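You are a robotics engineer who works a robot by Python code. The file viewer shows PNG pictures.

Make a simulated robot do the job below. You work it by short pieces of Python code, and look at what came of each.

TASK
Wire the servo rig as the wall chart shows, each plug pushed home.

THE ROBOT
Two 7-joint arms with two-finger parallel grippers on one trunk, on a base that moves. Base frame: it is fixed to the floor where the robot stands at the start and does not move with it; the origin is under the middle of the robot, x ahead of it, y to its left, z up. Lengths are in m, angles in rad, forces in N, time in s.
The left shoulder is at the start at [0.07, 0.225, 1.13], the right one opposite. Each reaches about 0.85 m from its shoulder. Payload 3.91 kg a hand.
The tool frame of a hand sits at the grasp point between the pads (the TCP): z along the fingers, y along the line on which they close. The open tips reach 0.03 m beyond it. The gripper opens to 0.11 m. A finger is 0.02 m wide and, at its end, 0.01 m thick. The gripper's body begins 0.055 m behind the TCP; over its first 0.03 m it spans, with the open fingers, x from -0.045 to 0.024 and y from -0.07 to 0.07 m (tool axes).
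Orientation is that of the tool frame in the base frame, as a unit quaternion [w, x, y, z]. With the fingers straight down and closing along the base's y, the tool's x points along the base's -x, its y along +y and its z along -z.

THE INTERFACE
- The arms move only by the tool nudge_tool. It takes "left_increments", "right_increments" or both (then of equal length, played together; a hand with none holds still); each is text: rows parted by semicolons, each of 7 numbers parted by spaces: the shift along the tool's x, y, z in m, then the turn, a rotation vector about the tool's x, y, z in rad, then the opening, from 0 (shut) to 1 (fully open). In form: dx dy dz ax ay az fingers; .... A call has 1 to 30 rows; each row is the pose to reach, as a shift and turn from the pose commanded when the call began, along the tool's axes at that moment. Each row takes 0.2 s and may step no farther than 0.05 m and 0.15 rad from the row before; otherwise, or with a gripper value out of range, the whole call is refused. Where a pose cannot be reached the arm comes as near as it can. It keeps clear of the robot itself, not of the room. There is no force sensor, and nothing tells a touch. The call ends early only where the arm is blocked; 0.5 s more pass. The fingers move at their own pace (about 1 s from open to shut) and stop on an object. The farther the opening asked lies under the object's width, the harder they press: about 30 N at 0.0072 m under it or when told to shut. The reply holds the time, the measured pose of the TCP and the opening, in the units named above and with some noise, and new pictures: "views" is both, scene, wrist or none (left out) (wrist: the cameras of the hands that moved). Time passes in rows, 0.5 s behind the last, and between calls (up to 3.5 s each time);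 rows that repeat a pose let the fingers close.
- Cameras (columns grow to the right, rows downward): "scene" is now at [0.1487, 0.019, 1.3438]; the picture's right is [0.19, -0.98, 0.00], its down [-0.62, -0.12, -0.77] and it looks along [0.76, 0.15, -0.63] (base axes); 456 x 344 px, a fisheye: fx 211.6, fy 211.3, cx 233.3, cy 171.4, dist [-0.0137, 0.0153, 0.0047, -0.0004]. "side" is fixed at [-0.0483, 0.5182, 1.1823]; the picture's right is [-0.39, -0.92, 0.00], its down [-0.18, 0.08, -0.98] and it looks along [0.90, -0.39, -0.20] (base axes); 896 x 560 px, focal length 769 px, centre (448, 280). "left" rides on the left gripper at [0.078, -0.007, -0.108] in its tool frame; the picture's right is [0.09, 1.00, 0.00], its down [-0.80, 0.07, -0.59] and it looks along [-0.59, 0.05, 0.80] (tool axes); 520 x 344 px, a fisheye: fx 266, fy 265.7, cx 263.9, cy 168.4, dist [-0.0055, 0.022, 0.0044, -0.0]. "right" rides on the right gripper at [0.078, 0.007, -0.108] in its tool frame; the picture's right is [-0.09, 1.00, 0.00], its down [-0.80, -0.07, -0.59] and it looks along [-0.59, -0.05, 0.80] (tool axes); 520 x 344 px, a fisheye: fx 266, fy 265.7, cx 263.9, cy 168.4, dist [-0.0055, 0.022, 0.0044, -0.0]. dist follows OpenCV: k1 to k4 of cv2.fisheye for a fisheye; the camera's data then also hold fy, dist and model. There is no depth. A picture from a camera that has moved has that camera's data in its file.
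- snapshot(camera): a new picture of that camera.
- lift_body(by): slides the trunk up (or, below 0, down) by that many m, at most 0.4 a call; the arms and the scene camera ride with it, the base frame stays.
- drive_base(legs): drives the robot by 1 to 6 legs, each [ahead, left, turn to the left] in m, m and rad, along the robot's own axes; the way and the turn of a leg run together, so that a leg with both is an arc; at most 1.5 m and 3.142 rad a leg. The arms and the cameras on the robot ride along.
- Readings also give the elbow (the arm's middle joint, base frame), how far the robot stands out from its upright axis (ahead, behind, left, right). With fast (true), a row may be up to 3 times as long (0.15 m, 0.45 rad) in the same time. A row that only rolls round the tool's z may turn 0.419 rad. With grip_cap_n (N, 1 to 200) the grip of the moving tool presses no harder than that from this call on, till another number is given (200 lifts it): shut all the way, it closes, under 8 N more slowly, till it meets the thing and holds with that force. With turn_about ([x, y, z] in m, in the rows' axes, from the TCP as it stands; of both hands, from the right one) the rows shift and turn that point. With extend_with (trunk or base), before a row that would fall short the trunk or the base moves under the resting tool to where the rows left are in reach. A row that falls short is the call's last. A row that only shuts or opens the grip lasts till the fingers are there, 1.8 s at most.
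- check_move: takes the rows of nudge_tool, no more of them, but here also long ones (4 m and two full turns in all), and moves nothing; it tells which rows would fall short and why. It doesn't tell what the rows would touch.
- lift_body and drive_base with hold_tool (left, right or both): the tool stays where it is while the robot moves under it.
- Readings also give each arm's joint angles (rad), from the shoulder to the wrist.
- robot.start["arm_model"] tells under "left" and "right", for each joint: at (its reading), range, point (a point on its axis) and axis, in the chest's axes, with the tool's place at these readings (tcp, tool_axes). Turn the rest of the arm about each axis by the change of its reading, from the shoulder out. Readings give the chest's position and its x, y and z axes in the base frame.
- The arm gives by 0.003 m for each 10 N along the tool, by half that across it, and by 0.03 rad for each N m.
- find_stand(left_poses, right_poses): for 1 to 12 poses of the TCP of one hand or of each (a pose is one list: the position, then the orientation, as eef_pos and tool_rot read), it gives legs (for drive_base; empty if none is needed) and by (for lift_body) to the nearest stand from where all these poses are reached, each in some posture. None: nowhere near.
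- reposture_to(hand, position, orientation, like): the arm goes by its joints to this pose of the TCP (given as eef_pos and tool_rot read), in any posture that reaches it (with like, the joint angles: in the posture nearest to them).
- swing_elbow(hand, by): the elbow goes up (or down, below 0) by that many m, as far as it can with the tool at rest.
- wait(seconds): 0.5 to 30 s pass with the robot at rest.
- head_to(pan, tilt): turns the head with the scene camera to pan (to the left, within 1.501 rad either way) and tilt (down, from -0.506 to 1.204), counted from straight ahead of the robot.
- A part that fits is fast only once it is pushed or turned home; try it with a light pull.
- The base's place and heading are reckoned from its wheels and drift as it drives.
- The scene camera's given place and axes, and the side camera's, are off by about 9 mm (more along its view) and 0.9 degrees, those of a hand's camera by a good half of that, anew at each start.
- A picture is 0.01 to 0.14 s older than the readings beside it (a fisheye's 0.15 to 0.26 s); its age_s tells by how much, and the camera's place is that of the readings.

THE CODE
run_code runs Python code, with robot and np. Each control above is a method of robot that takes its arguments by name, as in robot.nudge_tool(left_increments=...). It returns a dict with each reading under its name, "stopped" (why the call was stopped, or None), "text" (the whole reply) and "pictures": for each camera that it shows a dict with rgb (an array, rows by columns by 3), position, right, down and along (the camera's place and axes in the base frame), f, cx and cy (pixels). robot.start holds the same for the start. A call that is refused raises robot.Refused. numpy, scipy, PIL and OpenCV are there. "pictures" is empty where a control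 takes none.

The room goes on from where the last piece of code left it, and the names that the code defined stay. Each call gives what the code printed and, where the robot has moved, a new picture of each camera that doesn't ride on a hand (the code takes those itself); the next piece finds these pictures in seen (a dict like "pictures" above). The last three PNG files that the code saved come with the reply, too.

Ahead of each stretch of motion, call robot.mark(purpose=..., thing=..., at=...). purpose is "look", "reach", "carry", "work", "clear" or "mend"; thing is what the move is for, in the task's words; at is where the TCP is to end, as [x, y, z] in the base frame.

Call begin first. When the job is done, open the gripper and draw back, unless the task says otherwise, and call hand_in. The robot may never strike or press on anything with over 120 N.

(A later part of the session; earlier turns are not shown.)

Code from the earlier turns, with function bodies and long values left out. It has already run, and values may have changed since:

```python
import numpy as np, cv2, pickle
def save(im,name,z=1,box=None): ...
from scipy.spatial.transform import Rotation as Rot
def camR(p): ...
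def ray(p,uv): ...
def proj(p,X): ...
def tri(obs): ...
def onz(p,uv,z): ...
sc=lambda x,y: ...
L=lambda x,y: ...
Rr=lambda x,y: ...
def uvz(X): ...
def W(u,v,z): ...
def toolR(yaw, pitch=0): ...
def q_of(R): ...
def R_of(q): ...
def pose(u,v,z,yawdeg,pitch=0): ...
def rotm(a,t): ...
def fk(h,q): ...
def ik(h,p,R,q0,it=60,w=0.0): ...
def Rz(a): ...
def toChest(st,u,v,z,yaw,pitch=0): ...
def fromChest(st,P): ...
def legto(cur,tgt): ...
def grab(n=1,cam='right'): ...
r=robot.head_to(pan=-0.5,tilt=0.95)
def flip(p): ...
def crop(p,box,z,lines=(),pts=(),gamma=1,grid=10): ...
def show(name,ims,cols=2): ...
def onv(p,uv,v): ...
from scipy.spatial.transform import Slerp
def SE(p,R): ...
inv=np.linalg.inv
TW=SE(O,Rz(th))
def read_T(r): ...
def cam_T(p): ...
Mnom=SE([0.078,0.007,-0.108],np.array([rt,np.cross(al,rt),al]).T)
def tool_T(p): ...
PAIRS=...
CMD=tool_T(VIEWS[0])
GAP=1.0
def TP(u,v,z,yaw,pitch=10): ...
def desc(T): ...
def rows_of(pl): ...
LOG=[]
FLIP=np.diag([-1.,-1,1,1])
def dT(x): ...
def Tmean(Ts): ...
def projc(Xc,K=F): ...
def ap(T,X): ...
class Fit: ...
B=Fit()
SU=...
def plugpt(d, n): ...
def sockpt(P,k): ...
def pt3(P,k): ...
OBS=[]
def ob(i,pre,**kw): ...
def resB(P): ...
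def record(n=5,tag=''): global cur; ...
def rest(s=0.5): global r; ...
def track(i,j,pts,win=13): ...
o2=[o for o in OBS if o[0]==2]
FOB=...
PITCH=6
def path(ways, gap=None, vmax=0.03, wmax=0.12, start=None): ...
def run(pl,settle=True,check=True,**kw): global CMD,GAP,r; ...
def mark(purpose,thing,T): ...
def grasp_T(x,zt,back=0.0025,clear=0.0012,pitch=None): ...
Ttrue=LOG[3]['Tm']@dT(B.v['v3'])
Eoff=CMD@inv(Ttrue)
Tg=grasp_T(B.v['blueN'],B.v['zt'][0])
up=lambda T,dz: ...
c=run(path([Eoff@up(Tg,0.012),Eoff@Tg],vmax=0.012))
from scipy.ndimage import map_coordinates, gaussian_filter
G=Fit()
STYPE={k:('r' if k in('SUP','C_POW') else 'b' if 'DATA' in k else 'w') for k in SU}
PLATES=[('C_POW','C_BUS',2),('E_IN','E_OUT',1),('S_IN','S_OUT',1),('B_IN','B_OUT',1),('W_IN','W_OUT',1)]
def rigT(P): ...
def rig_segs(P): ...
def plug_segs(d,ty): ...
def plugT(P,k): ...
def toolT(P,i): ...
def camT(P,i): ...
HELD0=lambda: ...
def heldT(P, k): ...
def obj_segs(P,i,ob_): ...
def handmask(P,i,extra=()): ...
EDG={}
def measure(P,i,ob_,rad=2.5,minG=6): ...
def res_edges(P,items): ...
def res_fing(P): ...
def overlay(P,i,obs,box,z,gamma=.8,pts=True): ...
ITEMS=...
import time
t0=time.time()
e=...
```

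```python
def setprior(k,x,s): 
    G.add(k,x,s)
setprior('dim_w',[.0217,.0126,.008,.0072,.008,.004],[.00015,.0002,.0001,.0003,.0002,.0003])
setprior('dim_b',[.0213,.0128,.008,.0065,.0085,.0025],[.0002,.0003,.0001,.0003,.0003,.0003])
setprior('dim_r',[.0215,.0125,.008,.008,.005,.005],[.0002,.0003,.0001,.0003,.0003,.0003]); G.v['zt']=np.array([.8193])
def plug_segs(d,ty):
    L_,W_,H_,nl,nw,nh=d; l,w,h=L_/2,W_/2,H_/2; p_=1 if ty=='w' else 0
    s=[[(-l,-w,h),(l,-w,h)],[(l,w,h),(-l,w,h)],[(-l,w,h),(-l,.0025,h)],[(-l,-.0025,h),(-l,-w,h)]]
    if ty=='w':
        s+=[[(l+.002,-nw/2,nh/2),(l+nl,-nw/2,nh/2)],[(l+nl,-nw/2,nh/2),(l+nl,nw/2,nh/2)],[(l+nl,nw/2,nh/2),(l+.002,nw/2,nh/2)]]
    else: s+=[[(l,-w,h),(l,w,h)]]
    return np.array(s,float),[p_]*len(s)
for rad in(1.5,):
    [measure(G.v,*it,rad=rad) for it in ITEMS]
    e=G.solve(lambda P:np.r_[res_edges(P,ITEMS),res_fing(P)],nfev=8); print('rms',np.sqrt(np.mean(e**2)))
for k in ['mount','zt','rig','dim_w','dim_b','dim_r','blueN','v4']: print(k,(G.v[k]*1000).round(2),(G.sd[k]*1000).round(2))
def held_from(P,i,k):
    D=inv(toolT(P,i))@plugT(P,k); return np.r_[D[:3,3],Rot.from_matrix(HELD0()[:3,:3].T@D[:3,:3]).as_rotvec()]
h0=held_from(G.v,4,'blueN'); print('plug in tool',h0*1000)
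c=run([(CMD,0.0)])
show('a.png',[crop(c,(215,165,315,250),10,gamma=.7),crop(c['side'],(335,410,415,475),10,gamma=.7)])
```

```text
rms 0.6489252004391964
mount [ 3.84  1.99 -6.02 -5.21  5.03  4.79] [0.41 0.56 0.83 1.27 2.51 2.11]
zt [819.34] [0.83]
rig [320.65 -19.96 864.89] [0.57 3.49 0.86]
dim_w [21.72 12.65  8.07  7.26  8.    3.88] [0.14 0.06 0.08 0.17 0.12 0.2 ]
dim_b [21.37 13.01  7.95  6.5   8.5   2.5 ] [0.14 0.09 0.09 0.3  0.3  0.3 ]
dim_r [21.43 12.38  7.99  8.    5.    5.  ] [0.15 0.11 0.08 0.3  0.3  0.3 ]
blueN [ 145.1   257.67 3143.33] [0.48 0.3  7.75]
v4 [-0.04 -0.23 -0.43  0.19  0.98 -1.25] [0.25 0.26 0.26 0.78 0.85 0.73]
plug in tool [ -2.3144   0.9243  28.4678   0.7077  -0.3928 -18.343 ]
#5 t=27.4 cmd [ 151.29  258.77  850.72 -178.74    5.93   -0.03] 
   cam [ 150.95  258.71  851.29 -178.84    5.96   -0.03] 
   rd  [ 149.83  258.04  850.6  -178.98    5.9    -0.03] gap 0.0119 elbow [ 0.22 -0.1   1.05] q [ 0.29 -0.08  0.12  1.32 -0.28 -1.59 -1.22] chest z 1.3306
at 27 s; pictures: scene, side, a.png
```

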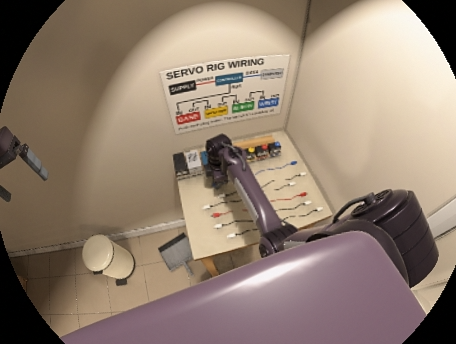

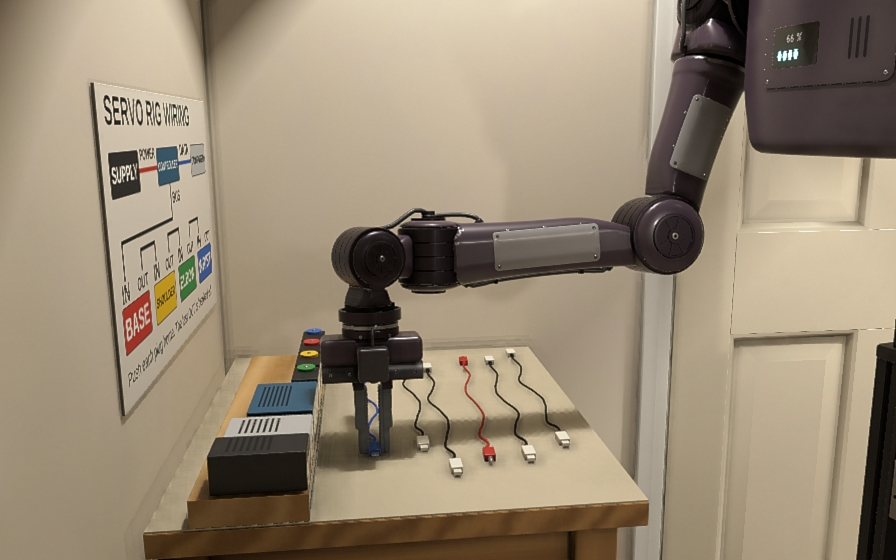

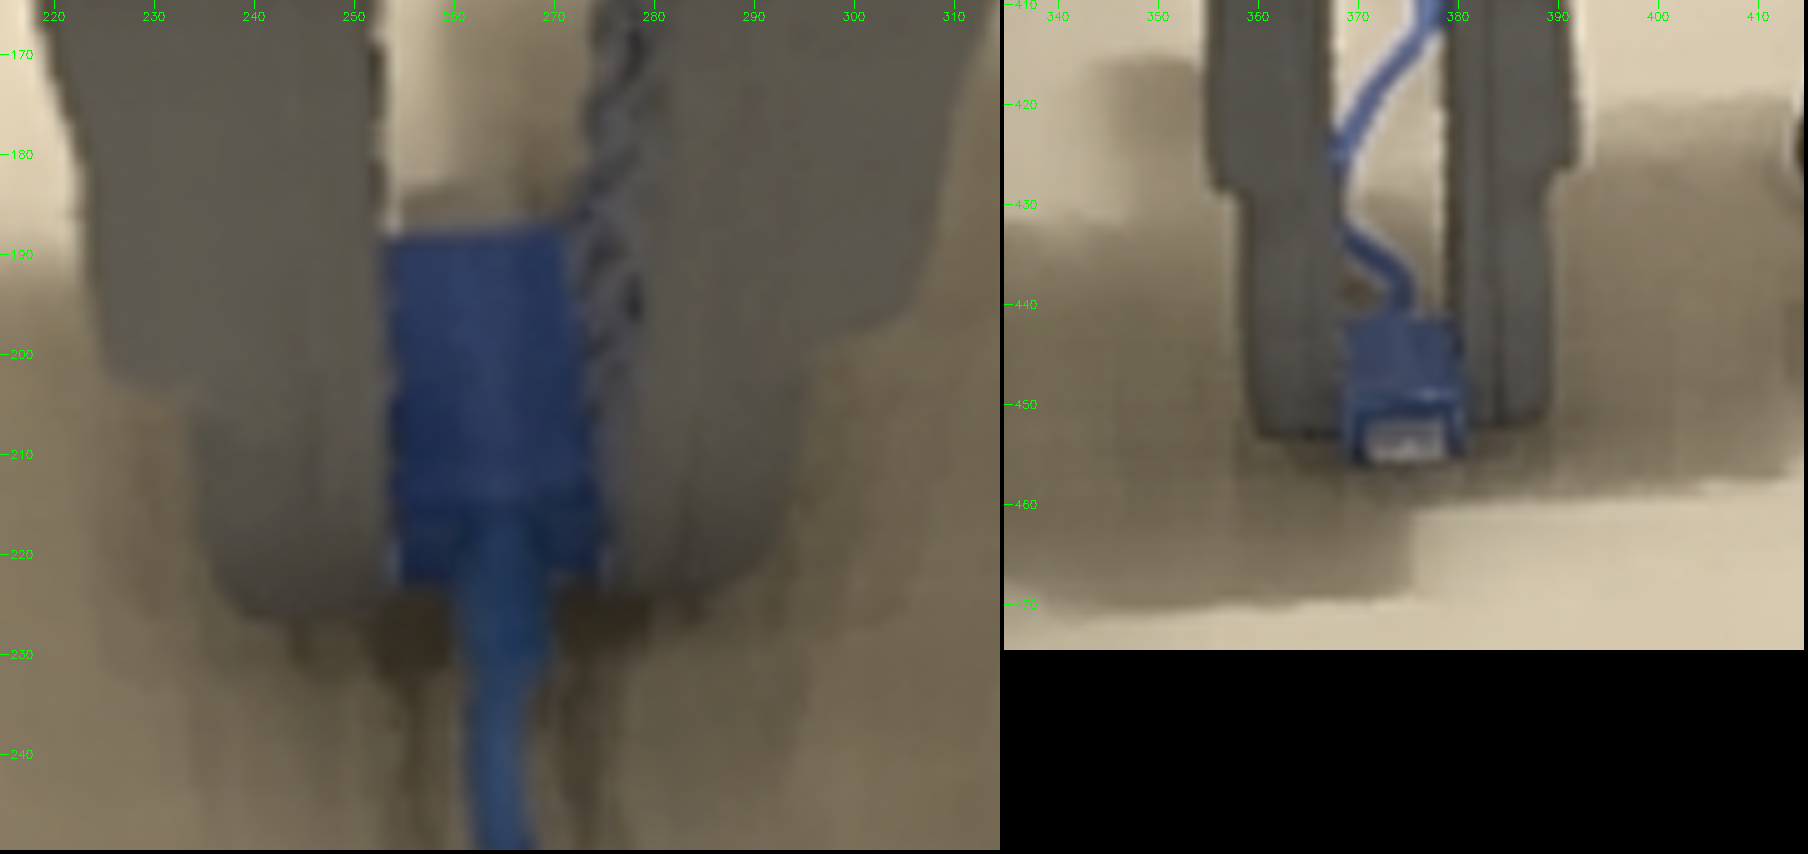

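```python
def newview(i,sp=.0005,sr=.0015):
    G.add('v%d'%i,np.zeros(6),[sp]*3+[sr]*3)
def plug_target(P,sock,ty,stand):
    # plug pose with the nose's tip 'stand' before the face (below 0: inside)
    d=P['dim_'+ty]; R=rigT(P)[:3,:3]@Rz(np.pi/2); return SE(sockpt(P,sock)-R[:,0]*(d[0]/2+d[3]+stand),R)
def make_held(name,h0):
    h=h0.copy(); h[1]=0; h[3]=0; h[5]=0; G.add(name,h,[.0005,.0003,.0002,.01,.01,.01])
make_held('h_bN',h0)
Eoff=LOG[4]['cmd']@inv(toolT(G.v,4)); Eoff=SE(LOG[4]['cmd'][:3,3]-toolT(G.v,4)[:3,3],np.eye(3)); print(Eoff[:3,3]*1000)
Tt=plug_target(G.v,'PC_DATA','b',0.006)@inv(heldT(G.v,'h_bN')); print(desc(Tt))
def shift(T,d): return SE(T[:3,3]+np.array(d,float),T[:3,:3])
def blend(A,B_,t): return SE(A[:3,3]*(1-t)+B_[:3,3]*t,Slerp([0,1],Rot.from_matrix([A[:3,:3],B_[:3,:3]]))(t).as_matrix())
w1=up(blend(CMD,Eoff@Tt,0.12),0.03); w2=shift(Eoff@Tt,[0,-0.018,0])
mark('carry','blue DATA cable, left plug',Tt)
c=run(path([w1,w2,Eoff@Tt],vmax=[.02,.025,.012]))
i=c['i']; newview(i); c['occ']=['h_bN']
show('a.png',[overlay(G.v,i,['rig','h_bN'],(130,130,440,300),5)])
show('b.png',[crop(c,(225,155,305,240),10,gamma=.7),crop(c['side'],(285,420,365,505),10,gamma=.7)])
```

```text
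[ 0.9416  0.0925 -0.6716]
[ 81.94 295.55 892.96  88.86   5.98   0.  ]
#6 t=31.6 cmd [ 82.89 295.65 892.29  88.86   5.98   0.  ] 
   cam [ 83.08 294.66 892.82  88.73   5.9   -0.26] 
   rd  [ 82.43 293.97 894.1   88.71   5.85  -0.18] gap 0.0119 elbow [ 0.21 -0.06  1.07] q [ 0.46 -0.08 -0.28  1.2   0.52 -1.57 -0.03] chest z 1.3291
at 32 s; pictures: scene, side, a.png, b.png
```

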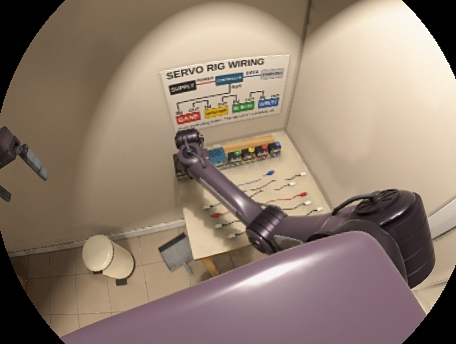

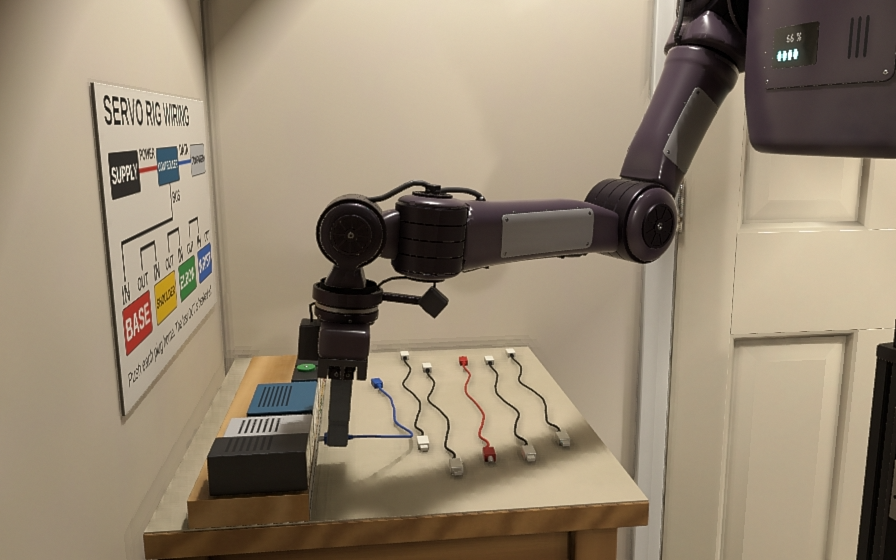

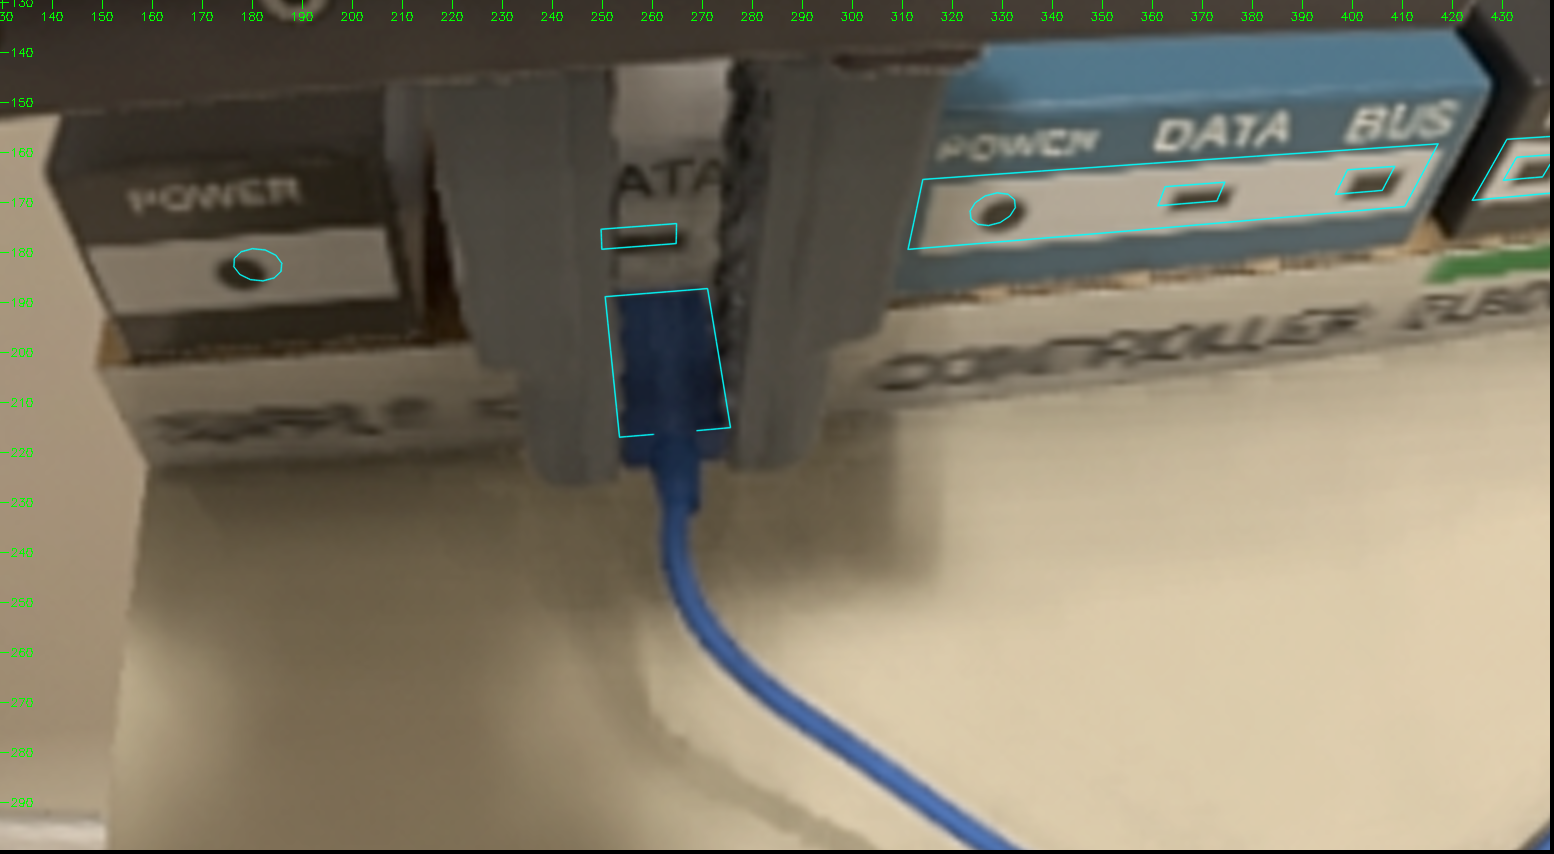

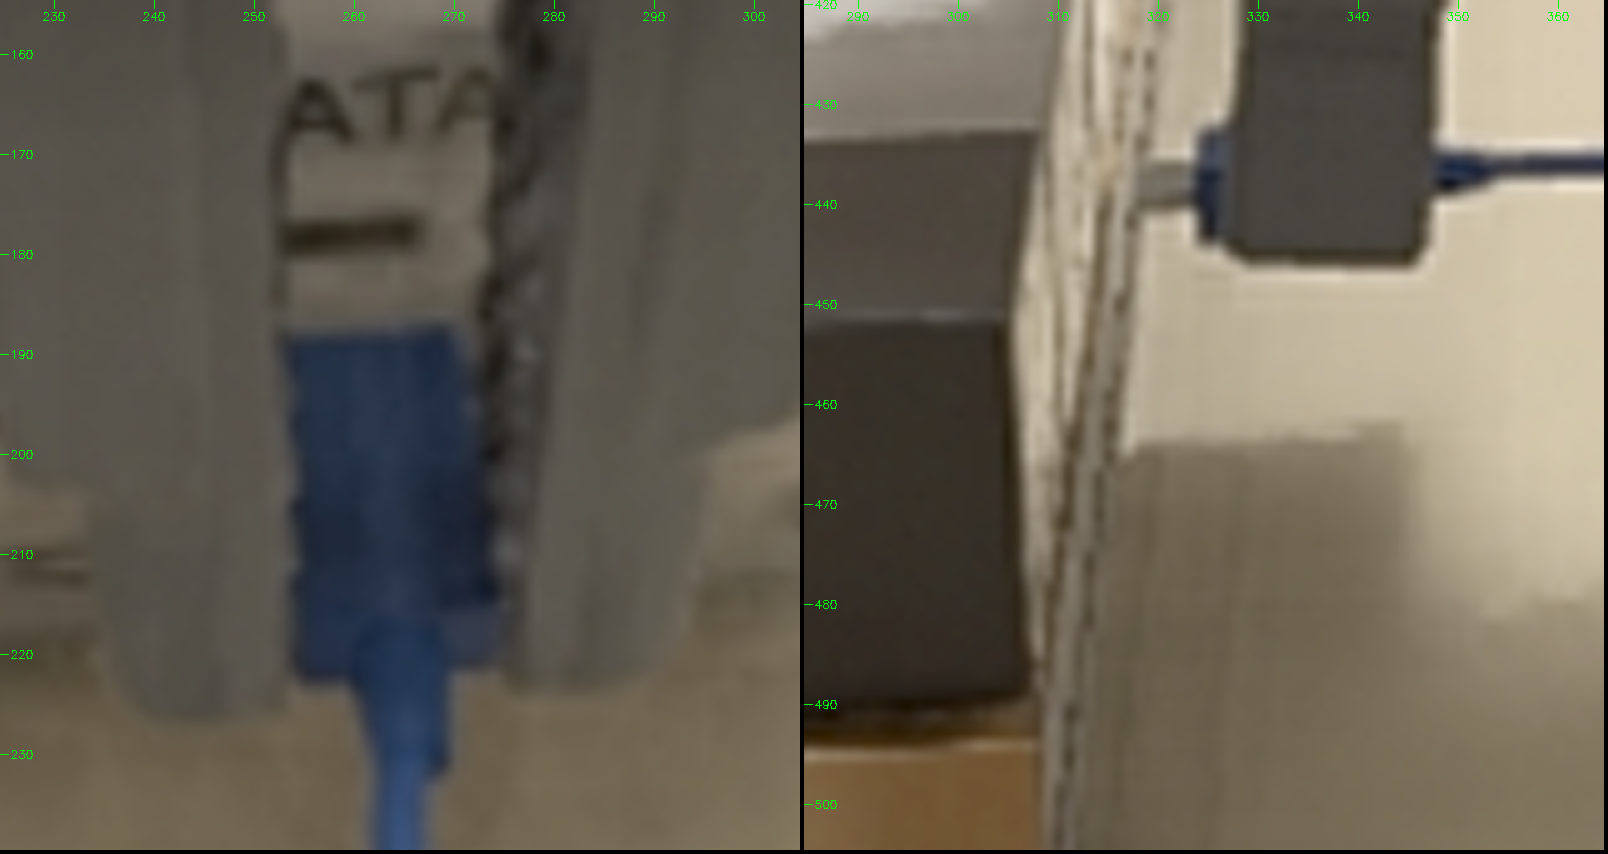

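```python
G.v['SUP']=np.array([.0265]); G.add('plate2',.0205,.003); PLATES.append(('SUP','SUP',3)); G.add('plate',[.0143,.0095,.0115,.0205],.002); del G.v['plate2']
_plug_segs=plug_segs
def obj_segs(P,i,ob_):
    if ob_=='rig': s,n,p_=rig_segs(P); return s,p_
    if ob_[0]=='h':
        ty=ob_[2]; d=P['dim_'+ty]; s,p_=plug_segs(d,ty); s=s[2:].copy(); p_=p_[2:]; s[...,1]=np.clip(s[...,1],-.0052,.0052)
        return ap(toolT(P,i)@heldT(P,ob_),s),p_
    s,p_=plug_segs(P['dim_'+ob_[0]],ob_[0]); return ap(plugT(P,ob_),s),p_
G.add('E',np.zeros(6),[.002]*3+[.004]*3); LOG[0]['cmd']=LOG[0]['T'].copy()
def res_cmd(P,views):
    e=[]
    for i in views:
        T=toolT(P,i); C=LOG[i]['cmd']; e.append(np.r_[(T[:3,3]-C[:3,3]-P['E'][:3])/.0006,(Rot.from_matrix(T[:3,:3]@C[:3,:3].T).as_rotvec()-P['E'][3:])/.002])
    return np.ravel(e)
CV=[0,3,4,6]
LINK=[('h_bN',4,'blueN')]
def res_link(P):
    e=[]
    for h,i,k in LINK:
        a=held_from(P,i,k); b=P[h]; dv=HELD0()[:3,:3].T@(a[:3]-b[:3]); e.append([dv[0]/.0004,dv[2]/.00012,(a[4]-b[4])/.008])
    return np.ravel(e)
G.add('h_bN',G.v['h_bN'],[.002,.0002,.002,.008,.03,.008])
ITEMS+=[(6,'rig'),(6,'h_bN')]
for rad in(3,1.5):
    for it in ITEMS:
        if rad<2 or it[0]==6: measure(G.v,*it,rad=rad)
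    e=G.solve(lambda P:np.r_[res_edges(P,ITEMS),res_fing(P),res_cmd(P,CV),res_link(P)],nfev=8); print('rms',np.sqrt(np.mean(e**2)))
for k in ['mount','zt','rig','dim_b','SUP','PC_DATA','C_POW','C_DATA','h_bN','E','v4','v6']: print(k,(G.v[k]*1000).round(2),(G.sd[k]*1000).round(2))
print(res_cmd(G.v,CV).reshape(-1,6))
def misalign(P,i,h,sock):
    ty=h[2]; d=P['dim_'+ty]; D=inv(plug_target(P,sock,ty,0))@toolT(P,i)@heldT(P,h); tip=ap(D,[d[0]/2+d[3],0,0])-[d[0]/2+d[3],0,0]
    return np.r_[tip*1000,np.degrees(Rot.from_matrix(D[:3,:3]).as_rotvec())].round(2)
print('nose tip rel. to slot (in, left, up mm; roll, pitch, yaw deg)',misalign(G.v,6,'h_bN','PC_DATA'))
show('a.png',[overlay(G.v,6,['rig','h_bN'],(140,150,440,240),5),overlay(G.v,6,['rig','h_bN'],(230,165,300,230),12,gamma=.6)],1)
```

```text
rms 0.690828258820985
rms 0.6771932054098154
mount [ 3.84  2.11 -5.69 -4.61  5.51  4.64] [0.28 0.5  0.67 1.03 1.59 1.54]
zt [819.46] [0.72]
rig [320.17 -18.99 865.05] [0.38 2.26 0.74]
dim_b [21.35 12.99  7.97  6.5   8.5   2.5 ] [0.13 0.09 0.09 0.3  0.3  0.3 ]
SUP [27.41] [0.42]
PC_DATA [83.15] [0.41]
C_POW [133.18] [0.34]
C_DATA [165.02] [0.35]
h_bN [-2.53 -0.   28.3   0.47 -2.13 -0.62] [0.3  0.2  0.71 7.92 7.53 7.88]
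E [-0.72 -0.58  0.82 -0.46  0.1  -0.94] [0.36 0.37 0.37 1.09 1.12 1.11]
v4 [ 0.1  -0.06 -0.4  -0.15  1.12 -1.4 ] [0.23 0.23 0.23 0.71 0.8  0.69]
v6 [-0.56  0.49 -0.13 -0.9  -0.44 -0.29] [0.34 0.35 0.3  1.01 1.23 0.87]
[[-0.2978  0.3383 -0.3609  0.3994  0.2593  0.7243]
 [ 0.1526 -0.6437 -0.03   -0.14    0.6688  0.141 ]
 [-0.1382  0.5395 -0.3207  0.1636  0.319  -0.4371]
 [ 0.1728 -0.3336  0.905  -0.4857 -1.4891 -0.5304]]
nose tip rel. to slot (in, left, up mm; roll, pitch, yaw deg) [-5.89  0.18  0.71 -0.14 -0.02 -0.21]
at 32 s; pictures: a.png
```

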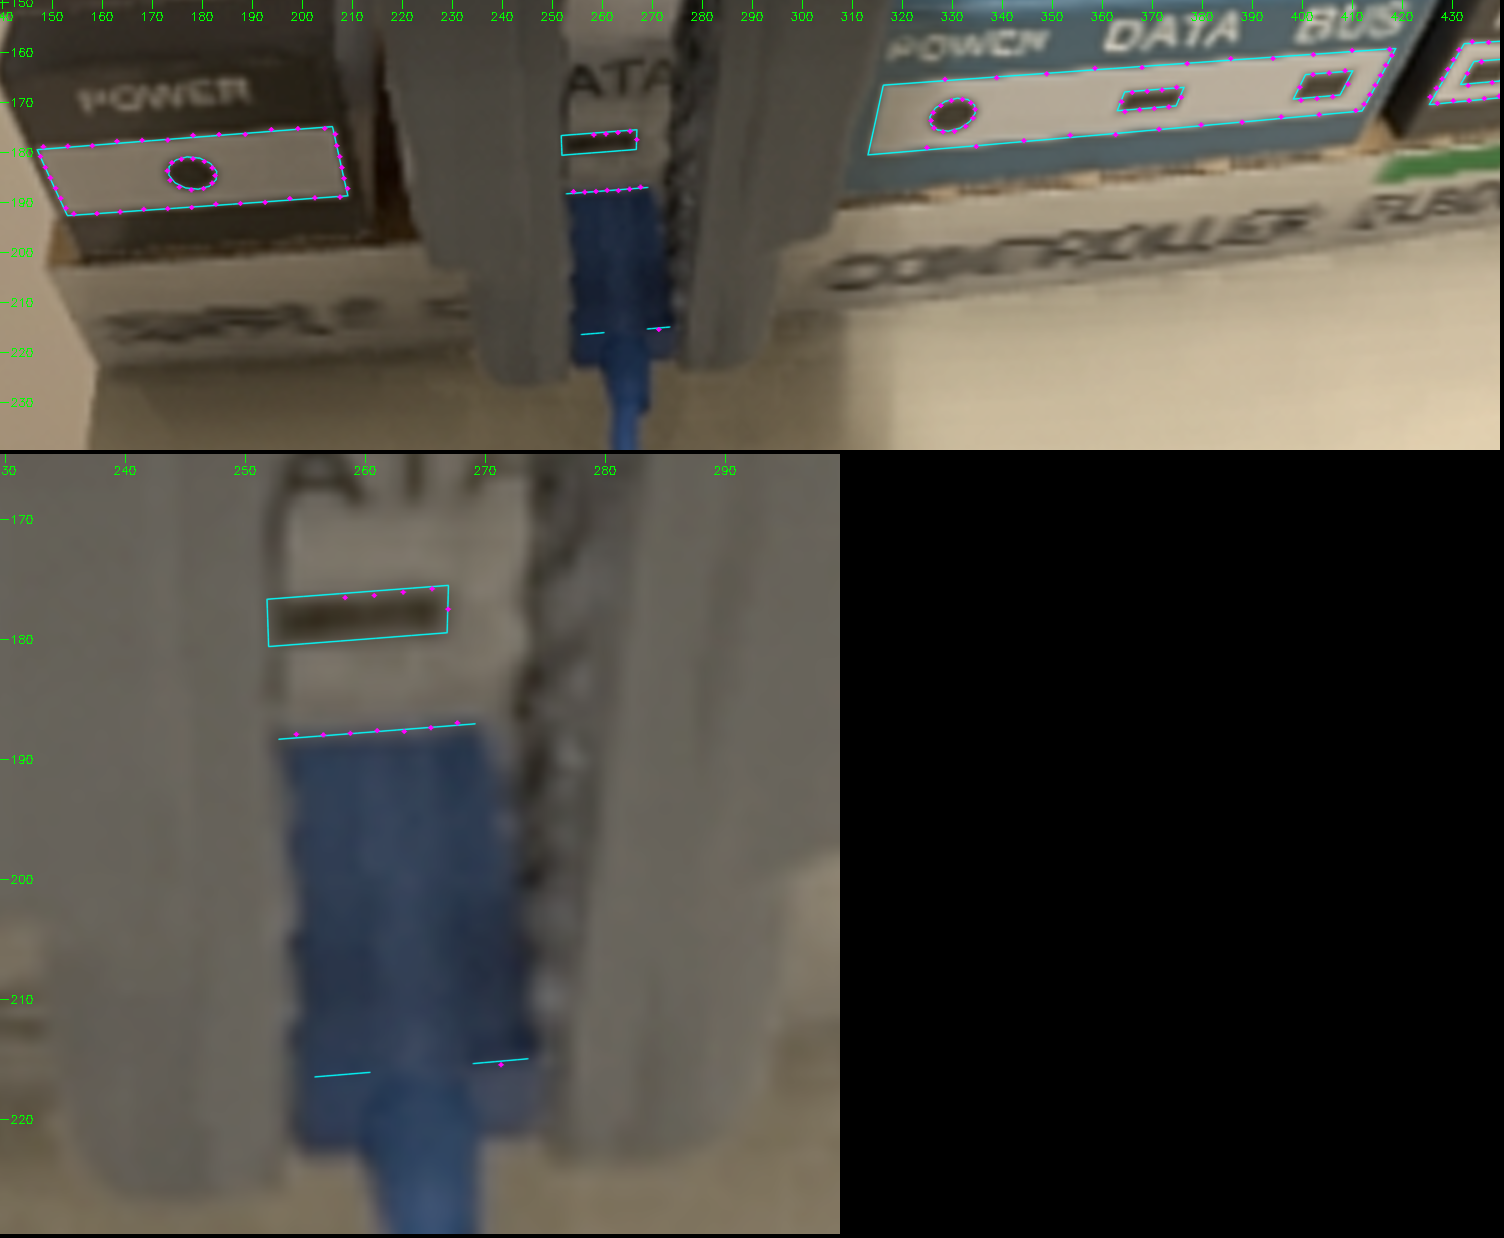

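```python
def rigvec(P,a):   # (in, left, up) in mm -> table frame
    return (rigT(P)[:3,:3]@Rz(np.pi/2))@(np.array(a,float)/1000)
def fitview(c_,h=None,rads=(3,1.5),extra=(),hfree=True):
    i=c_['i']
    if 'v%d'%i not in G.v: newview(i)
    its=[(i,'rig')]+([(i,h)] if h else [])+[(i,k) for k in extra]
    for rad in rads:
        for it in its: measure(G.v,*it,rad=rad)
        e=G.solve(lambda P:res_edges(P,its),keys=['v%d'%i]+([h] if h and hfree else [])+list(extra),nfev=10)
    return np.sqrt(np.mean(e**2)),len(e)
def carryview(c_,prev,sp=.0012,sr=.003):
    # start the fit of a new picture from the last one plus the commanded step
    i=c_['i']; T=SE(toolT(G.v,prev)[:3,3]+c_['cmd'][:3,3]-LOG[prev]['cmd'][:3,3],c_['cmd'][:3,:3]@LOG[prev]['cmd'][:3,:3].T@toolT(G.v,prev)[:3,:3])
    newview(i); D=inv(c_['Tm'])@T; G.v['v%d'%i]=np.r_[D[:3,3],Rot.from_matrix(D[:3,:3]).as_rotvec()]
def hold_prior(h,sx=.002): 
    x=G.v[h].copy(); G.add(h,x,[sx,.0001,.0001,.003,.003,.003])
m=misalign(G.v,6,'h_bN','PC_DATA'); T6=CMD.copy()
Ta=shift(T6,rigvec(G.v,[-m[0]-2.5,-m[1],-m[2]])); Tb=shift(T6,rigvec(G.v,[-m[0]+2.5,-m[1],-m[2]]))
mark('work','blue DATA plug into the computer',Tb)
c=run([(Ta,0),(blend(Ta,Tb,.4),0),(blend(Ta,Tb,.7),0),(Tb,0)])
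c['occ']=['h_bN']; carryview(c,6); hold_prior('h_bN'); print(fitview(c,'h_bN'),G.v['h_bN']*1000,misalign(G.v,c['i'],'h_bN','PC_DATA'))
show('a.png',[overlay(G.v,c['i'],['rig','h_bN'],(140,150,440,240),5)],1)
show('b.png',[crop(c,(225,155,305,240),10,gamma=.6),crop(c['side'],(285,410,365,495),10,gamma=.7)])
```

```text
#7 t=33.2 cmd [ 83.23 304.03 891.58  88.86   5.98   0.  ] 
   cam [ 82.39 302.41 891.46  88.87   5.67  -0.19] 
   rd  [ 81.53 302.55 892.8   88.96   5.69  -0.21] gap 0.0119 elbow [ 0.21 -0.05  1.08] q [ 0.48 -0.09 -0.26  1.16  0.51 -1.56 -0.03] chest z 1.3291
(np.float64(0.7297736115681563), 222) [-2.3465 -0.0001 28.2959  0.6049 -2.1882 -0.79  ] [ 0.86  0.52 -0.28 -0.17  0.2  -0.17]
at 33 s; pictures: scene, side, a.png, b.png
```

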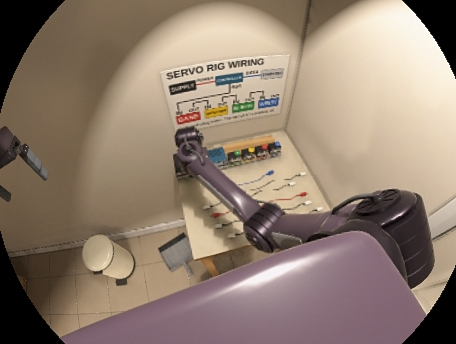

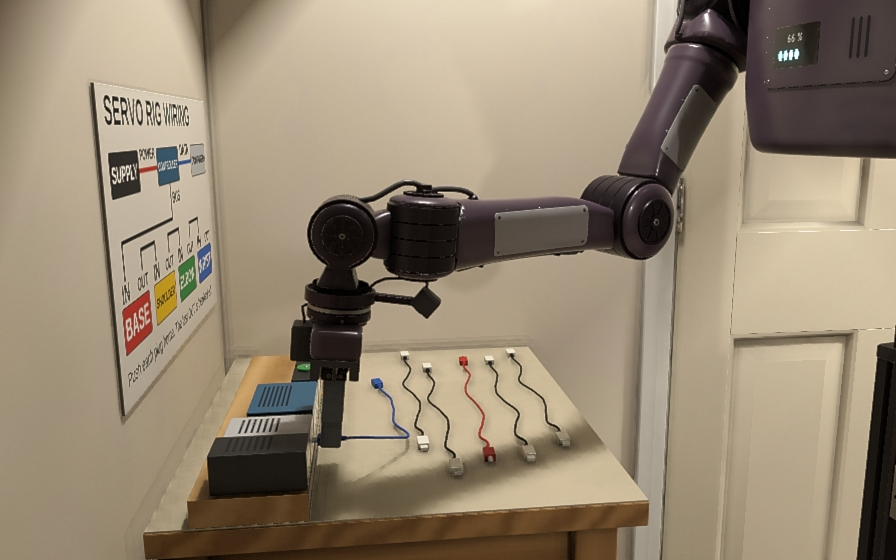

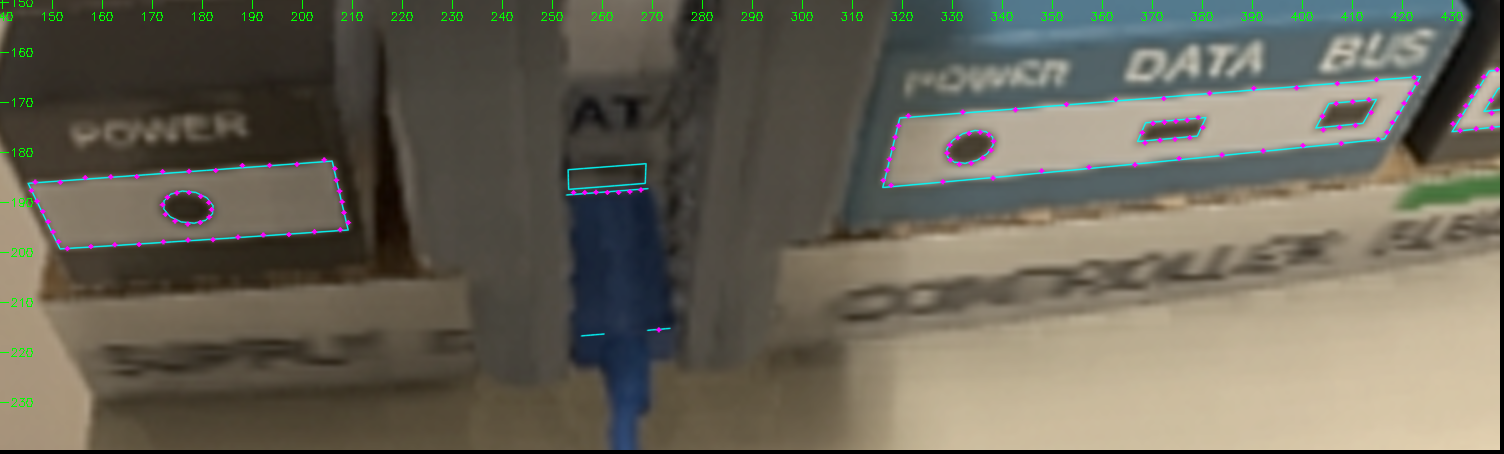

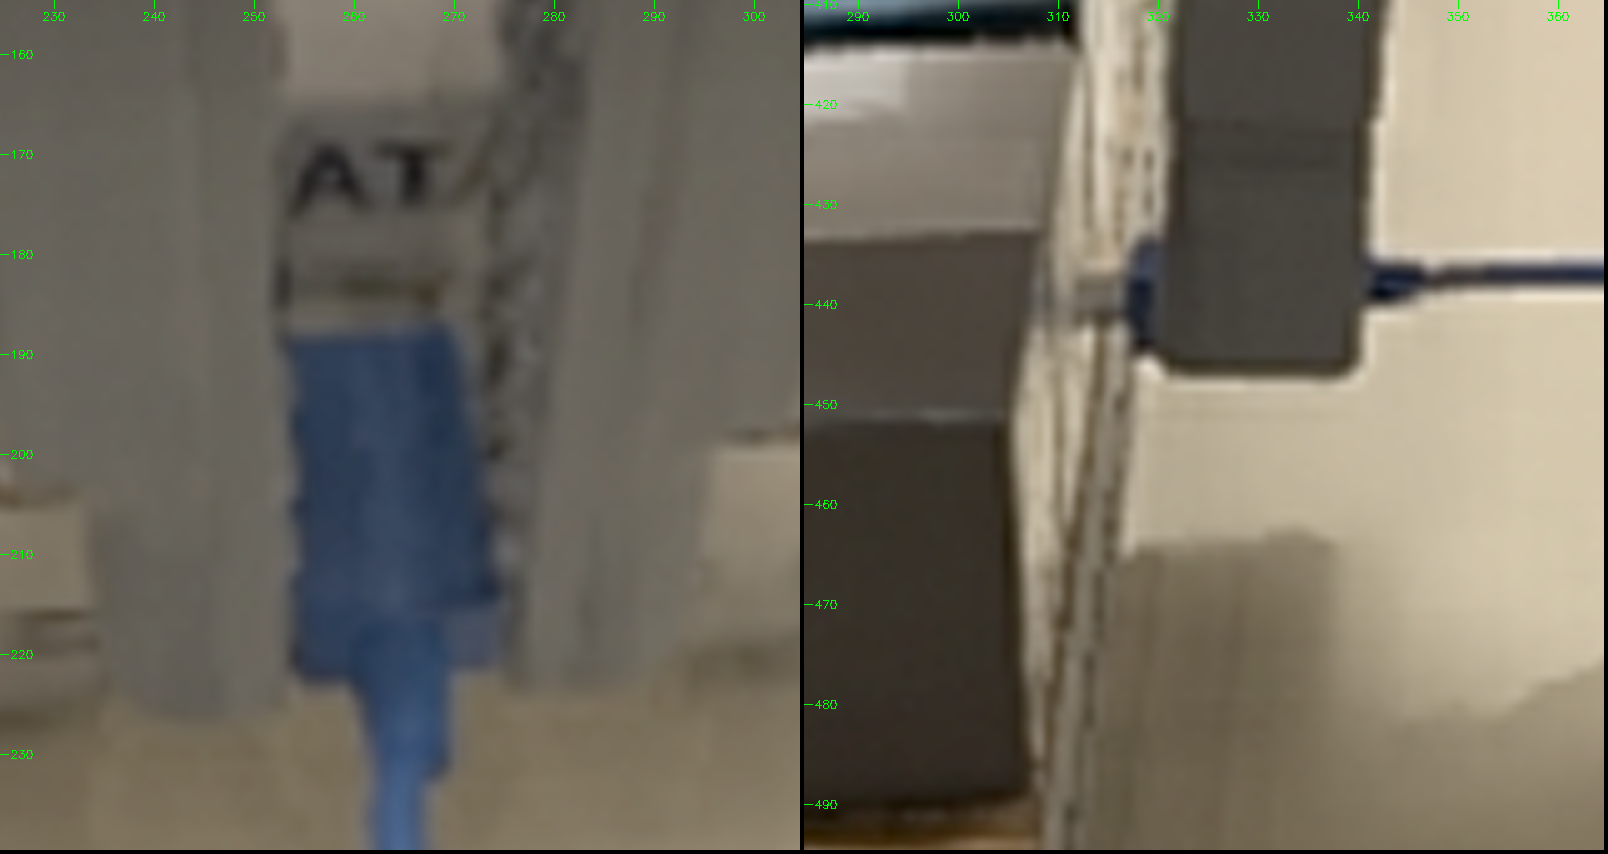

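```python
Ta=shift(CMD,rigvec(G.v,[0.3,-0.45,0.3])); Tb=shift(CMD,rigvec(G.v,[1.5,-0.45,0.3]))
prev=c['i']; c=run([(Ta,0),(Tb,0)])
c['occ']=['h_bN']; carryview(c,prev); hold_prior('h_bN'); print(fitview(c,'h_bN'),G.v['h_bN']*1000,misalign(G.v,c['i'],'h_bN','PC_DATA'))
show('b.png',[crop(c,(225,155,305,240),10,gamma=.6),crop(c['side'],(285,410,365,495),10,gamma=.7)])
```

```text
#8 t=34.2 cmd [ 83.7  305.52 891.88  88.86   5.98   0.  ] 
   cam [ 82.51 302.72 891.52  88.9    5.58  -0.18] 
   rd  [ 81.64 302.9  892.8   88.96   5.53  -0.24] gap 0.0119 elbow [ 0.21 -0.05  1.07] q [ 0.49 -0.09 -0.26  1.15  0.51 -1.56 -0.03] chest z 1.3291
(np.float64(0.7417329694887853), 221) [-2.4226 -0.0001 28.2945  0.6743 -2.3036 -0.8796] [ 1.3   0.42 -0.27 -0.16  0.32 -0.16]
at 34 s; pictures: scene, side, b.png
```

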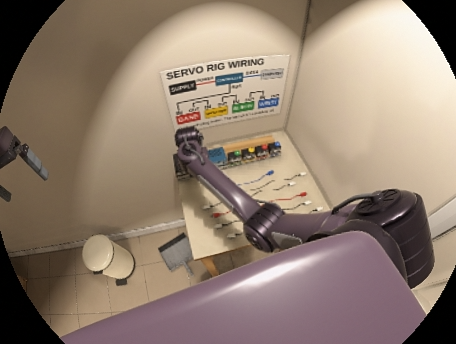

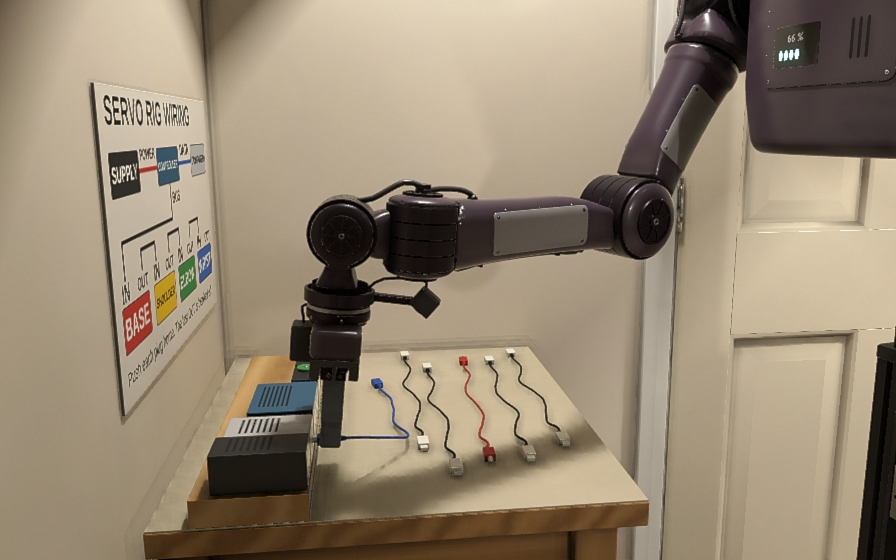

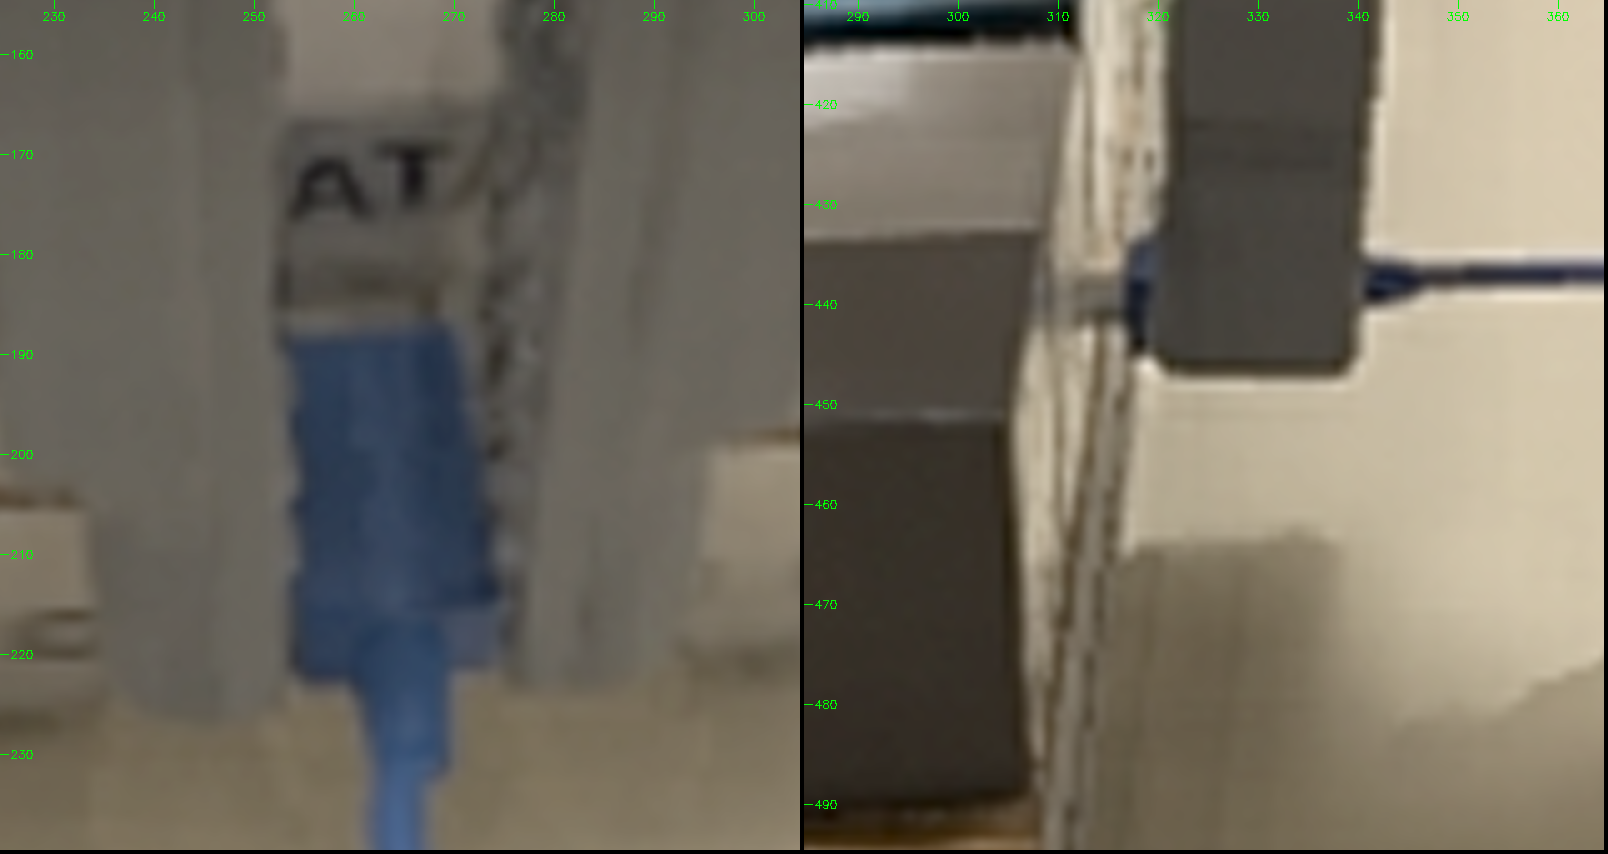

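```python
def avgside(ix):
    p=dict(LOG[ix[0]]['side']); p['rgb']=np.mean([LOG[i]['side']['rgb'] for i in ix],0); return p
def stretch(p,box,lo_=1,hi_=99):
    q=dict(p); a=p['rgb'][box[1]:box[3],box[0]:box[2]].astype(float); l,h=np.percentile(a,[lo_,hi_]); q['rgb']=np.clip((p['rgb'].astype(float)-l)/(h-l)*255,0,255); return q
bx=(300,405,330,475)
s0=avgside([0,1,2,3,4,5]); s8=grab(16,'side')
show('a.png',[crop(stretch(s,bx),bx,16,grid=5) for s in(s0,LOG[6]['side'],s8)],3)
h8=flip(grab(24)); bx=(248,172,276,194)
def m3(P,i,h,sock):
    ty=h[2]; d=P['dim_'+ty]; l=d[0]/2; Ci=inv(camT(P,i)); T=toolT(P,i)@heldT(P,h)
    n=[(l,d[4]/2,d[5]/2),(l+d[3],d[4]/2,d[5]/2),(l+d[3],-d[4]/2,d[5]/2),(l,-d[4]/2,d[5]/2)]
    w_,h_=P['sd_'+ty]/2; s=sockpt(P,sock)+np.array([(-w_,0,-h_),(w_,0,-h_),(w_,0,h_),(-w_,0,h_),(-w_,0,-h_)])@rigT(P)[:3,:3].T
    return [(projc(ap(Ci@T,n)),(255,0,0)),(projc(ap(Ci,s)),(0,255,255))]
show('b.png',[crop(stretch(LOG[5],bx),bx,24,m3(G.v,6,'h_bN','PC_DATA')[:1],grid=5),crop(stretch(LOG[6],bx),bx,24,m3(G.v,6,'h_bN','PC_DATA'),grid=5),crop(stretch(h8,bx),bx,24,grid=5),crop(stretch(h8,bx),bx,24,m3(G.v,8,'h_bN','PC_DATA'),grid=5)],2)
```

```text
at 34 s; pictures: a.png, b.png
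```

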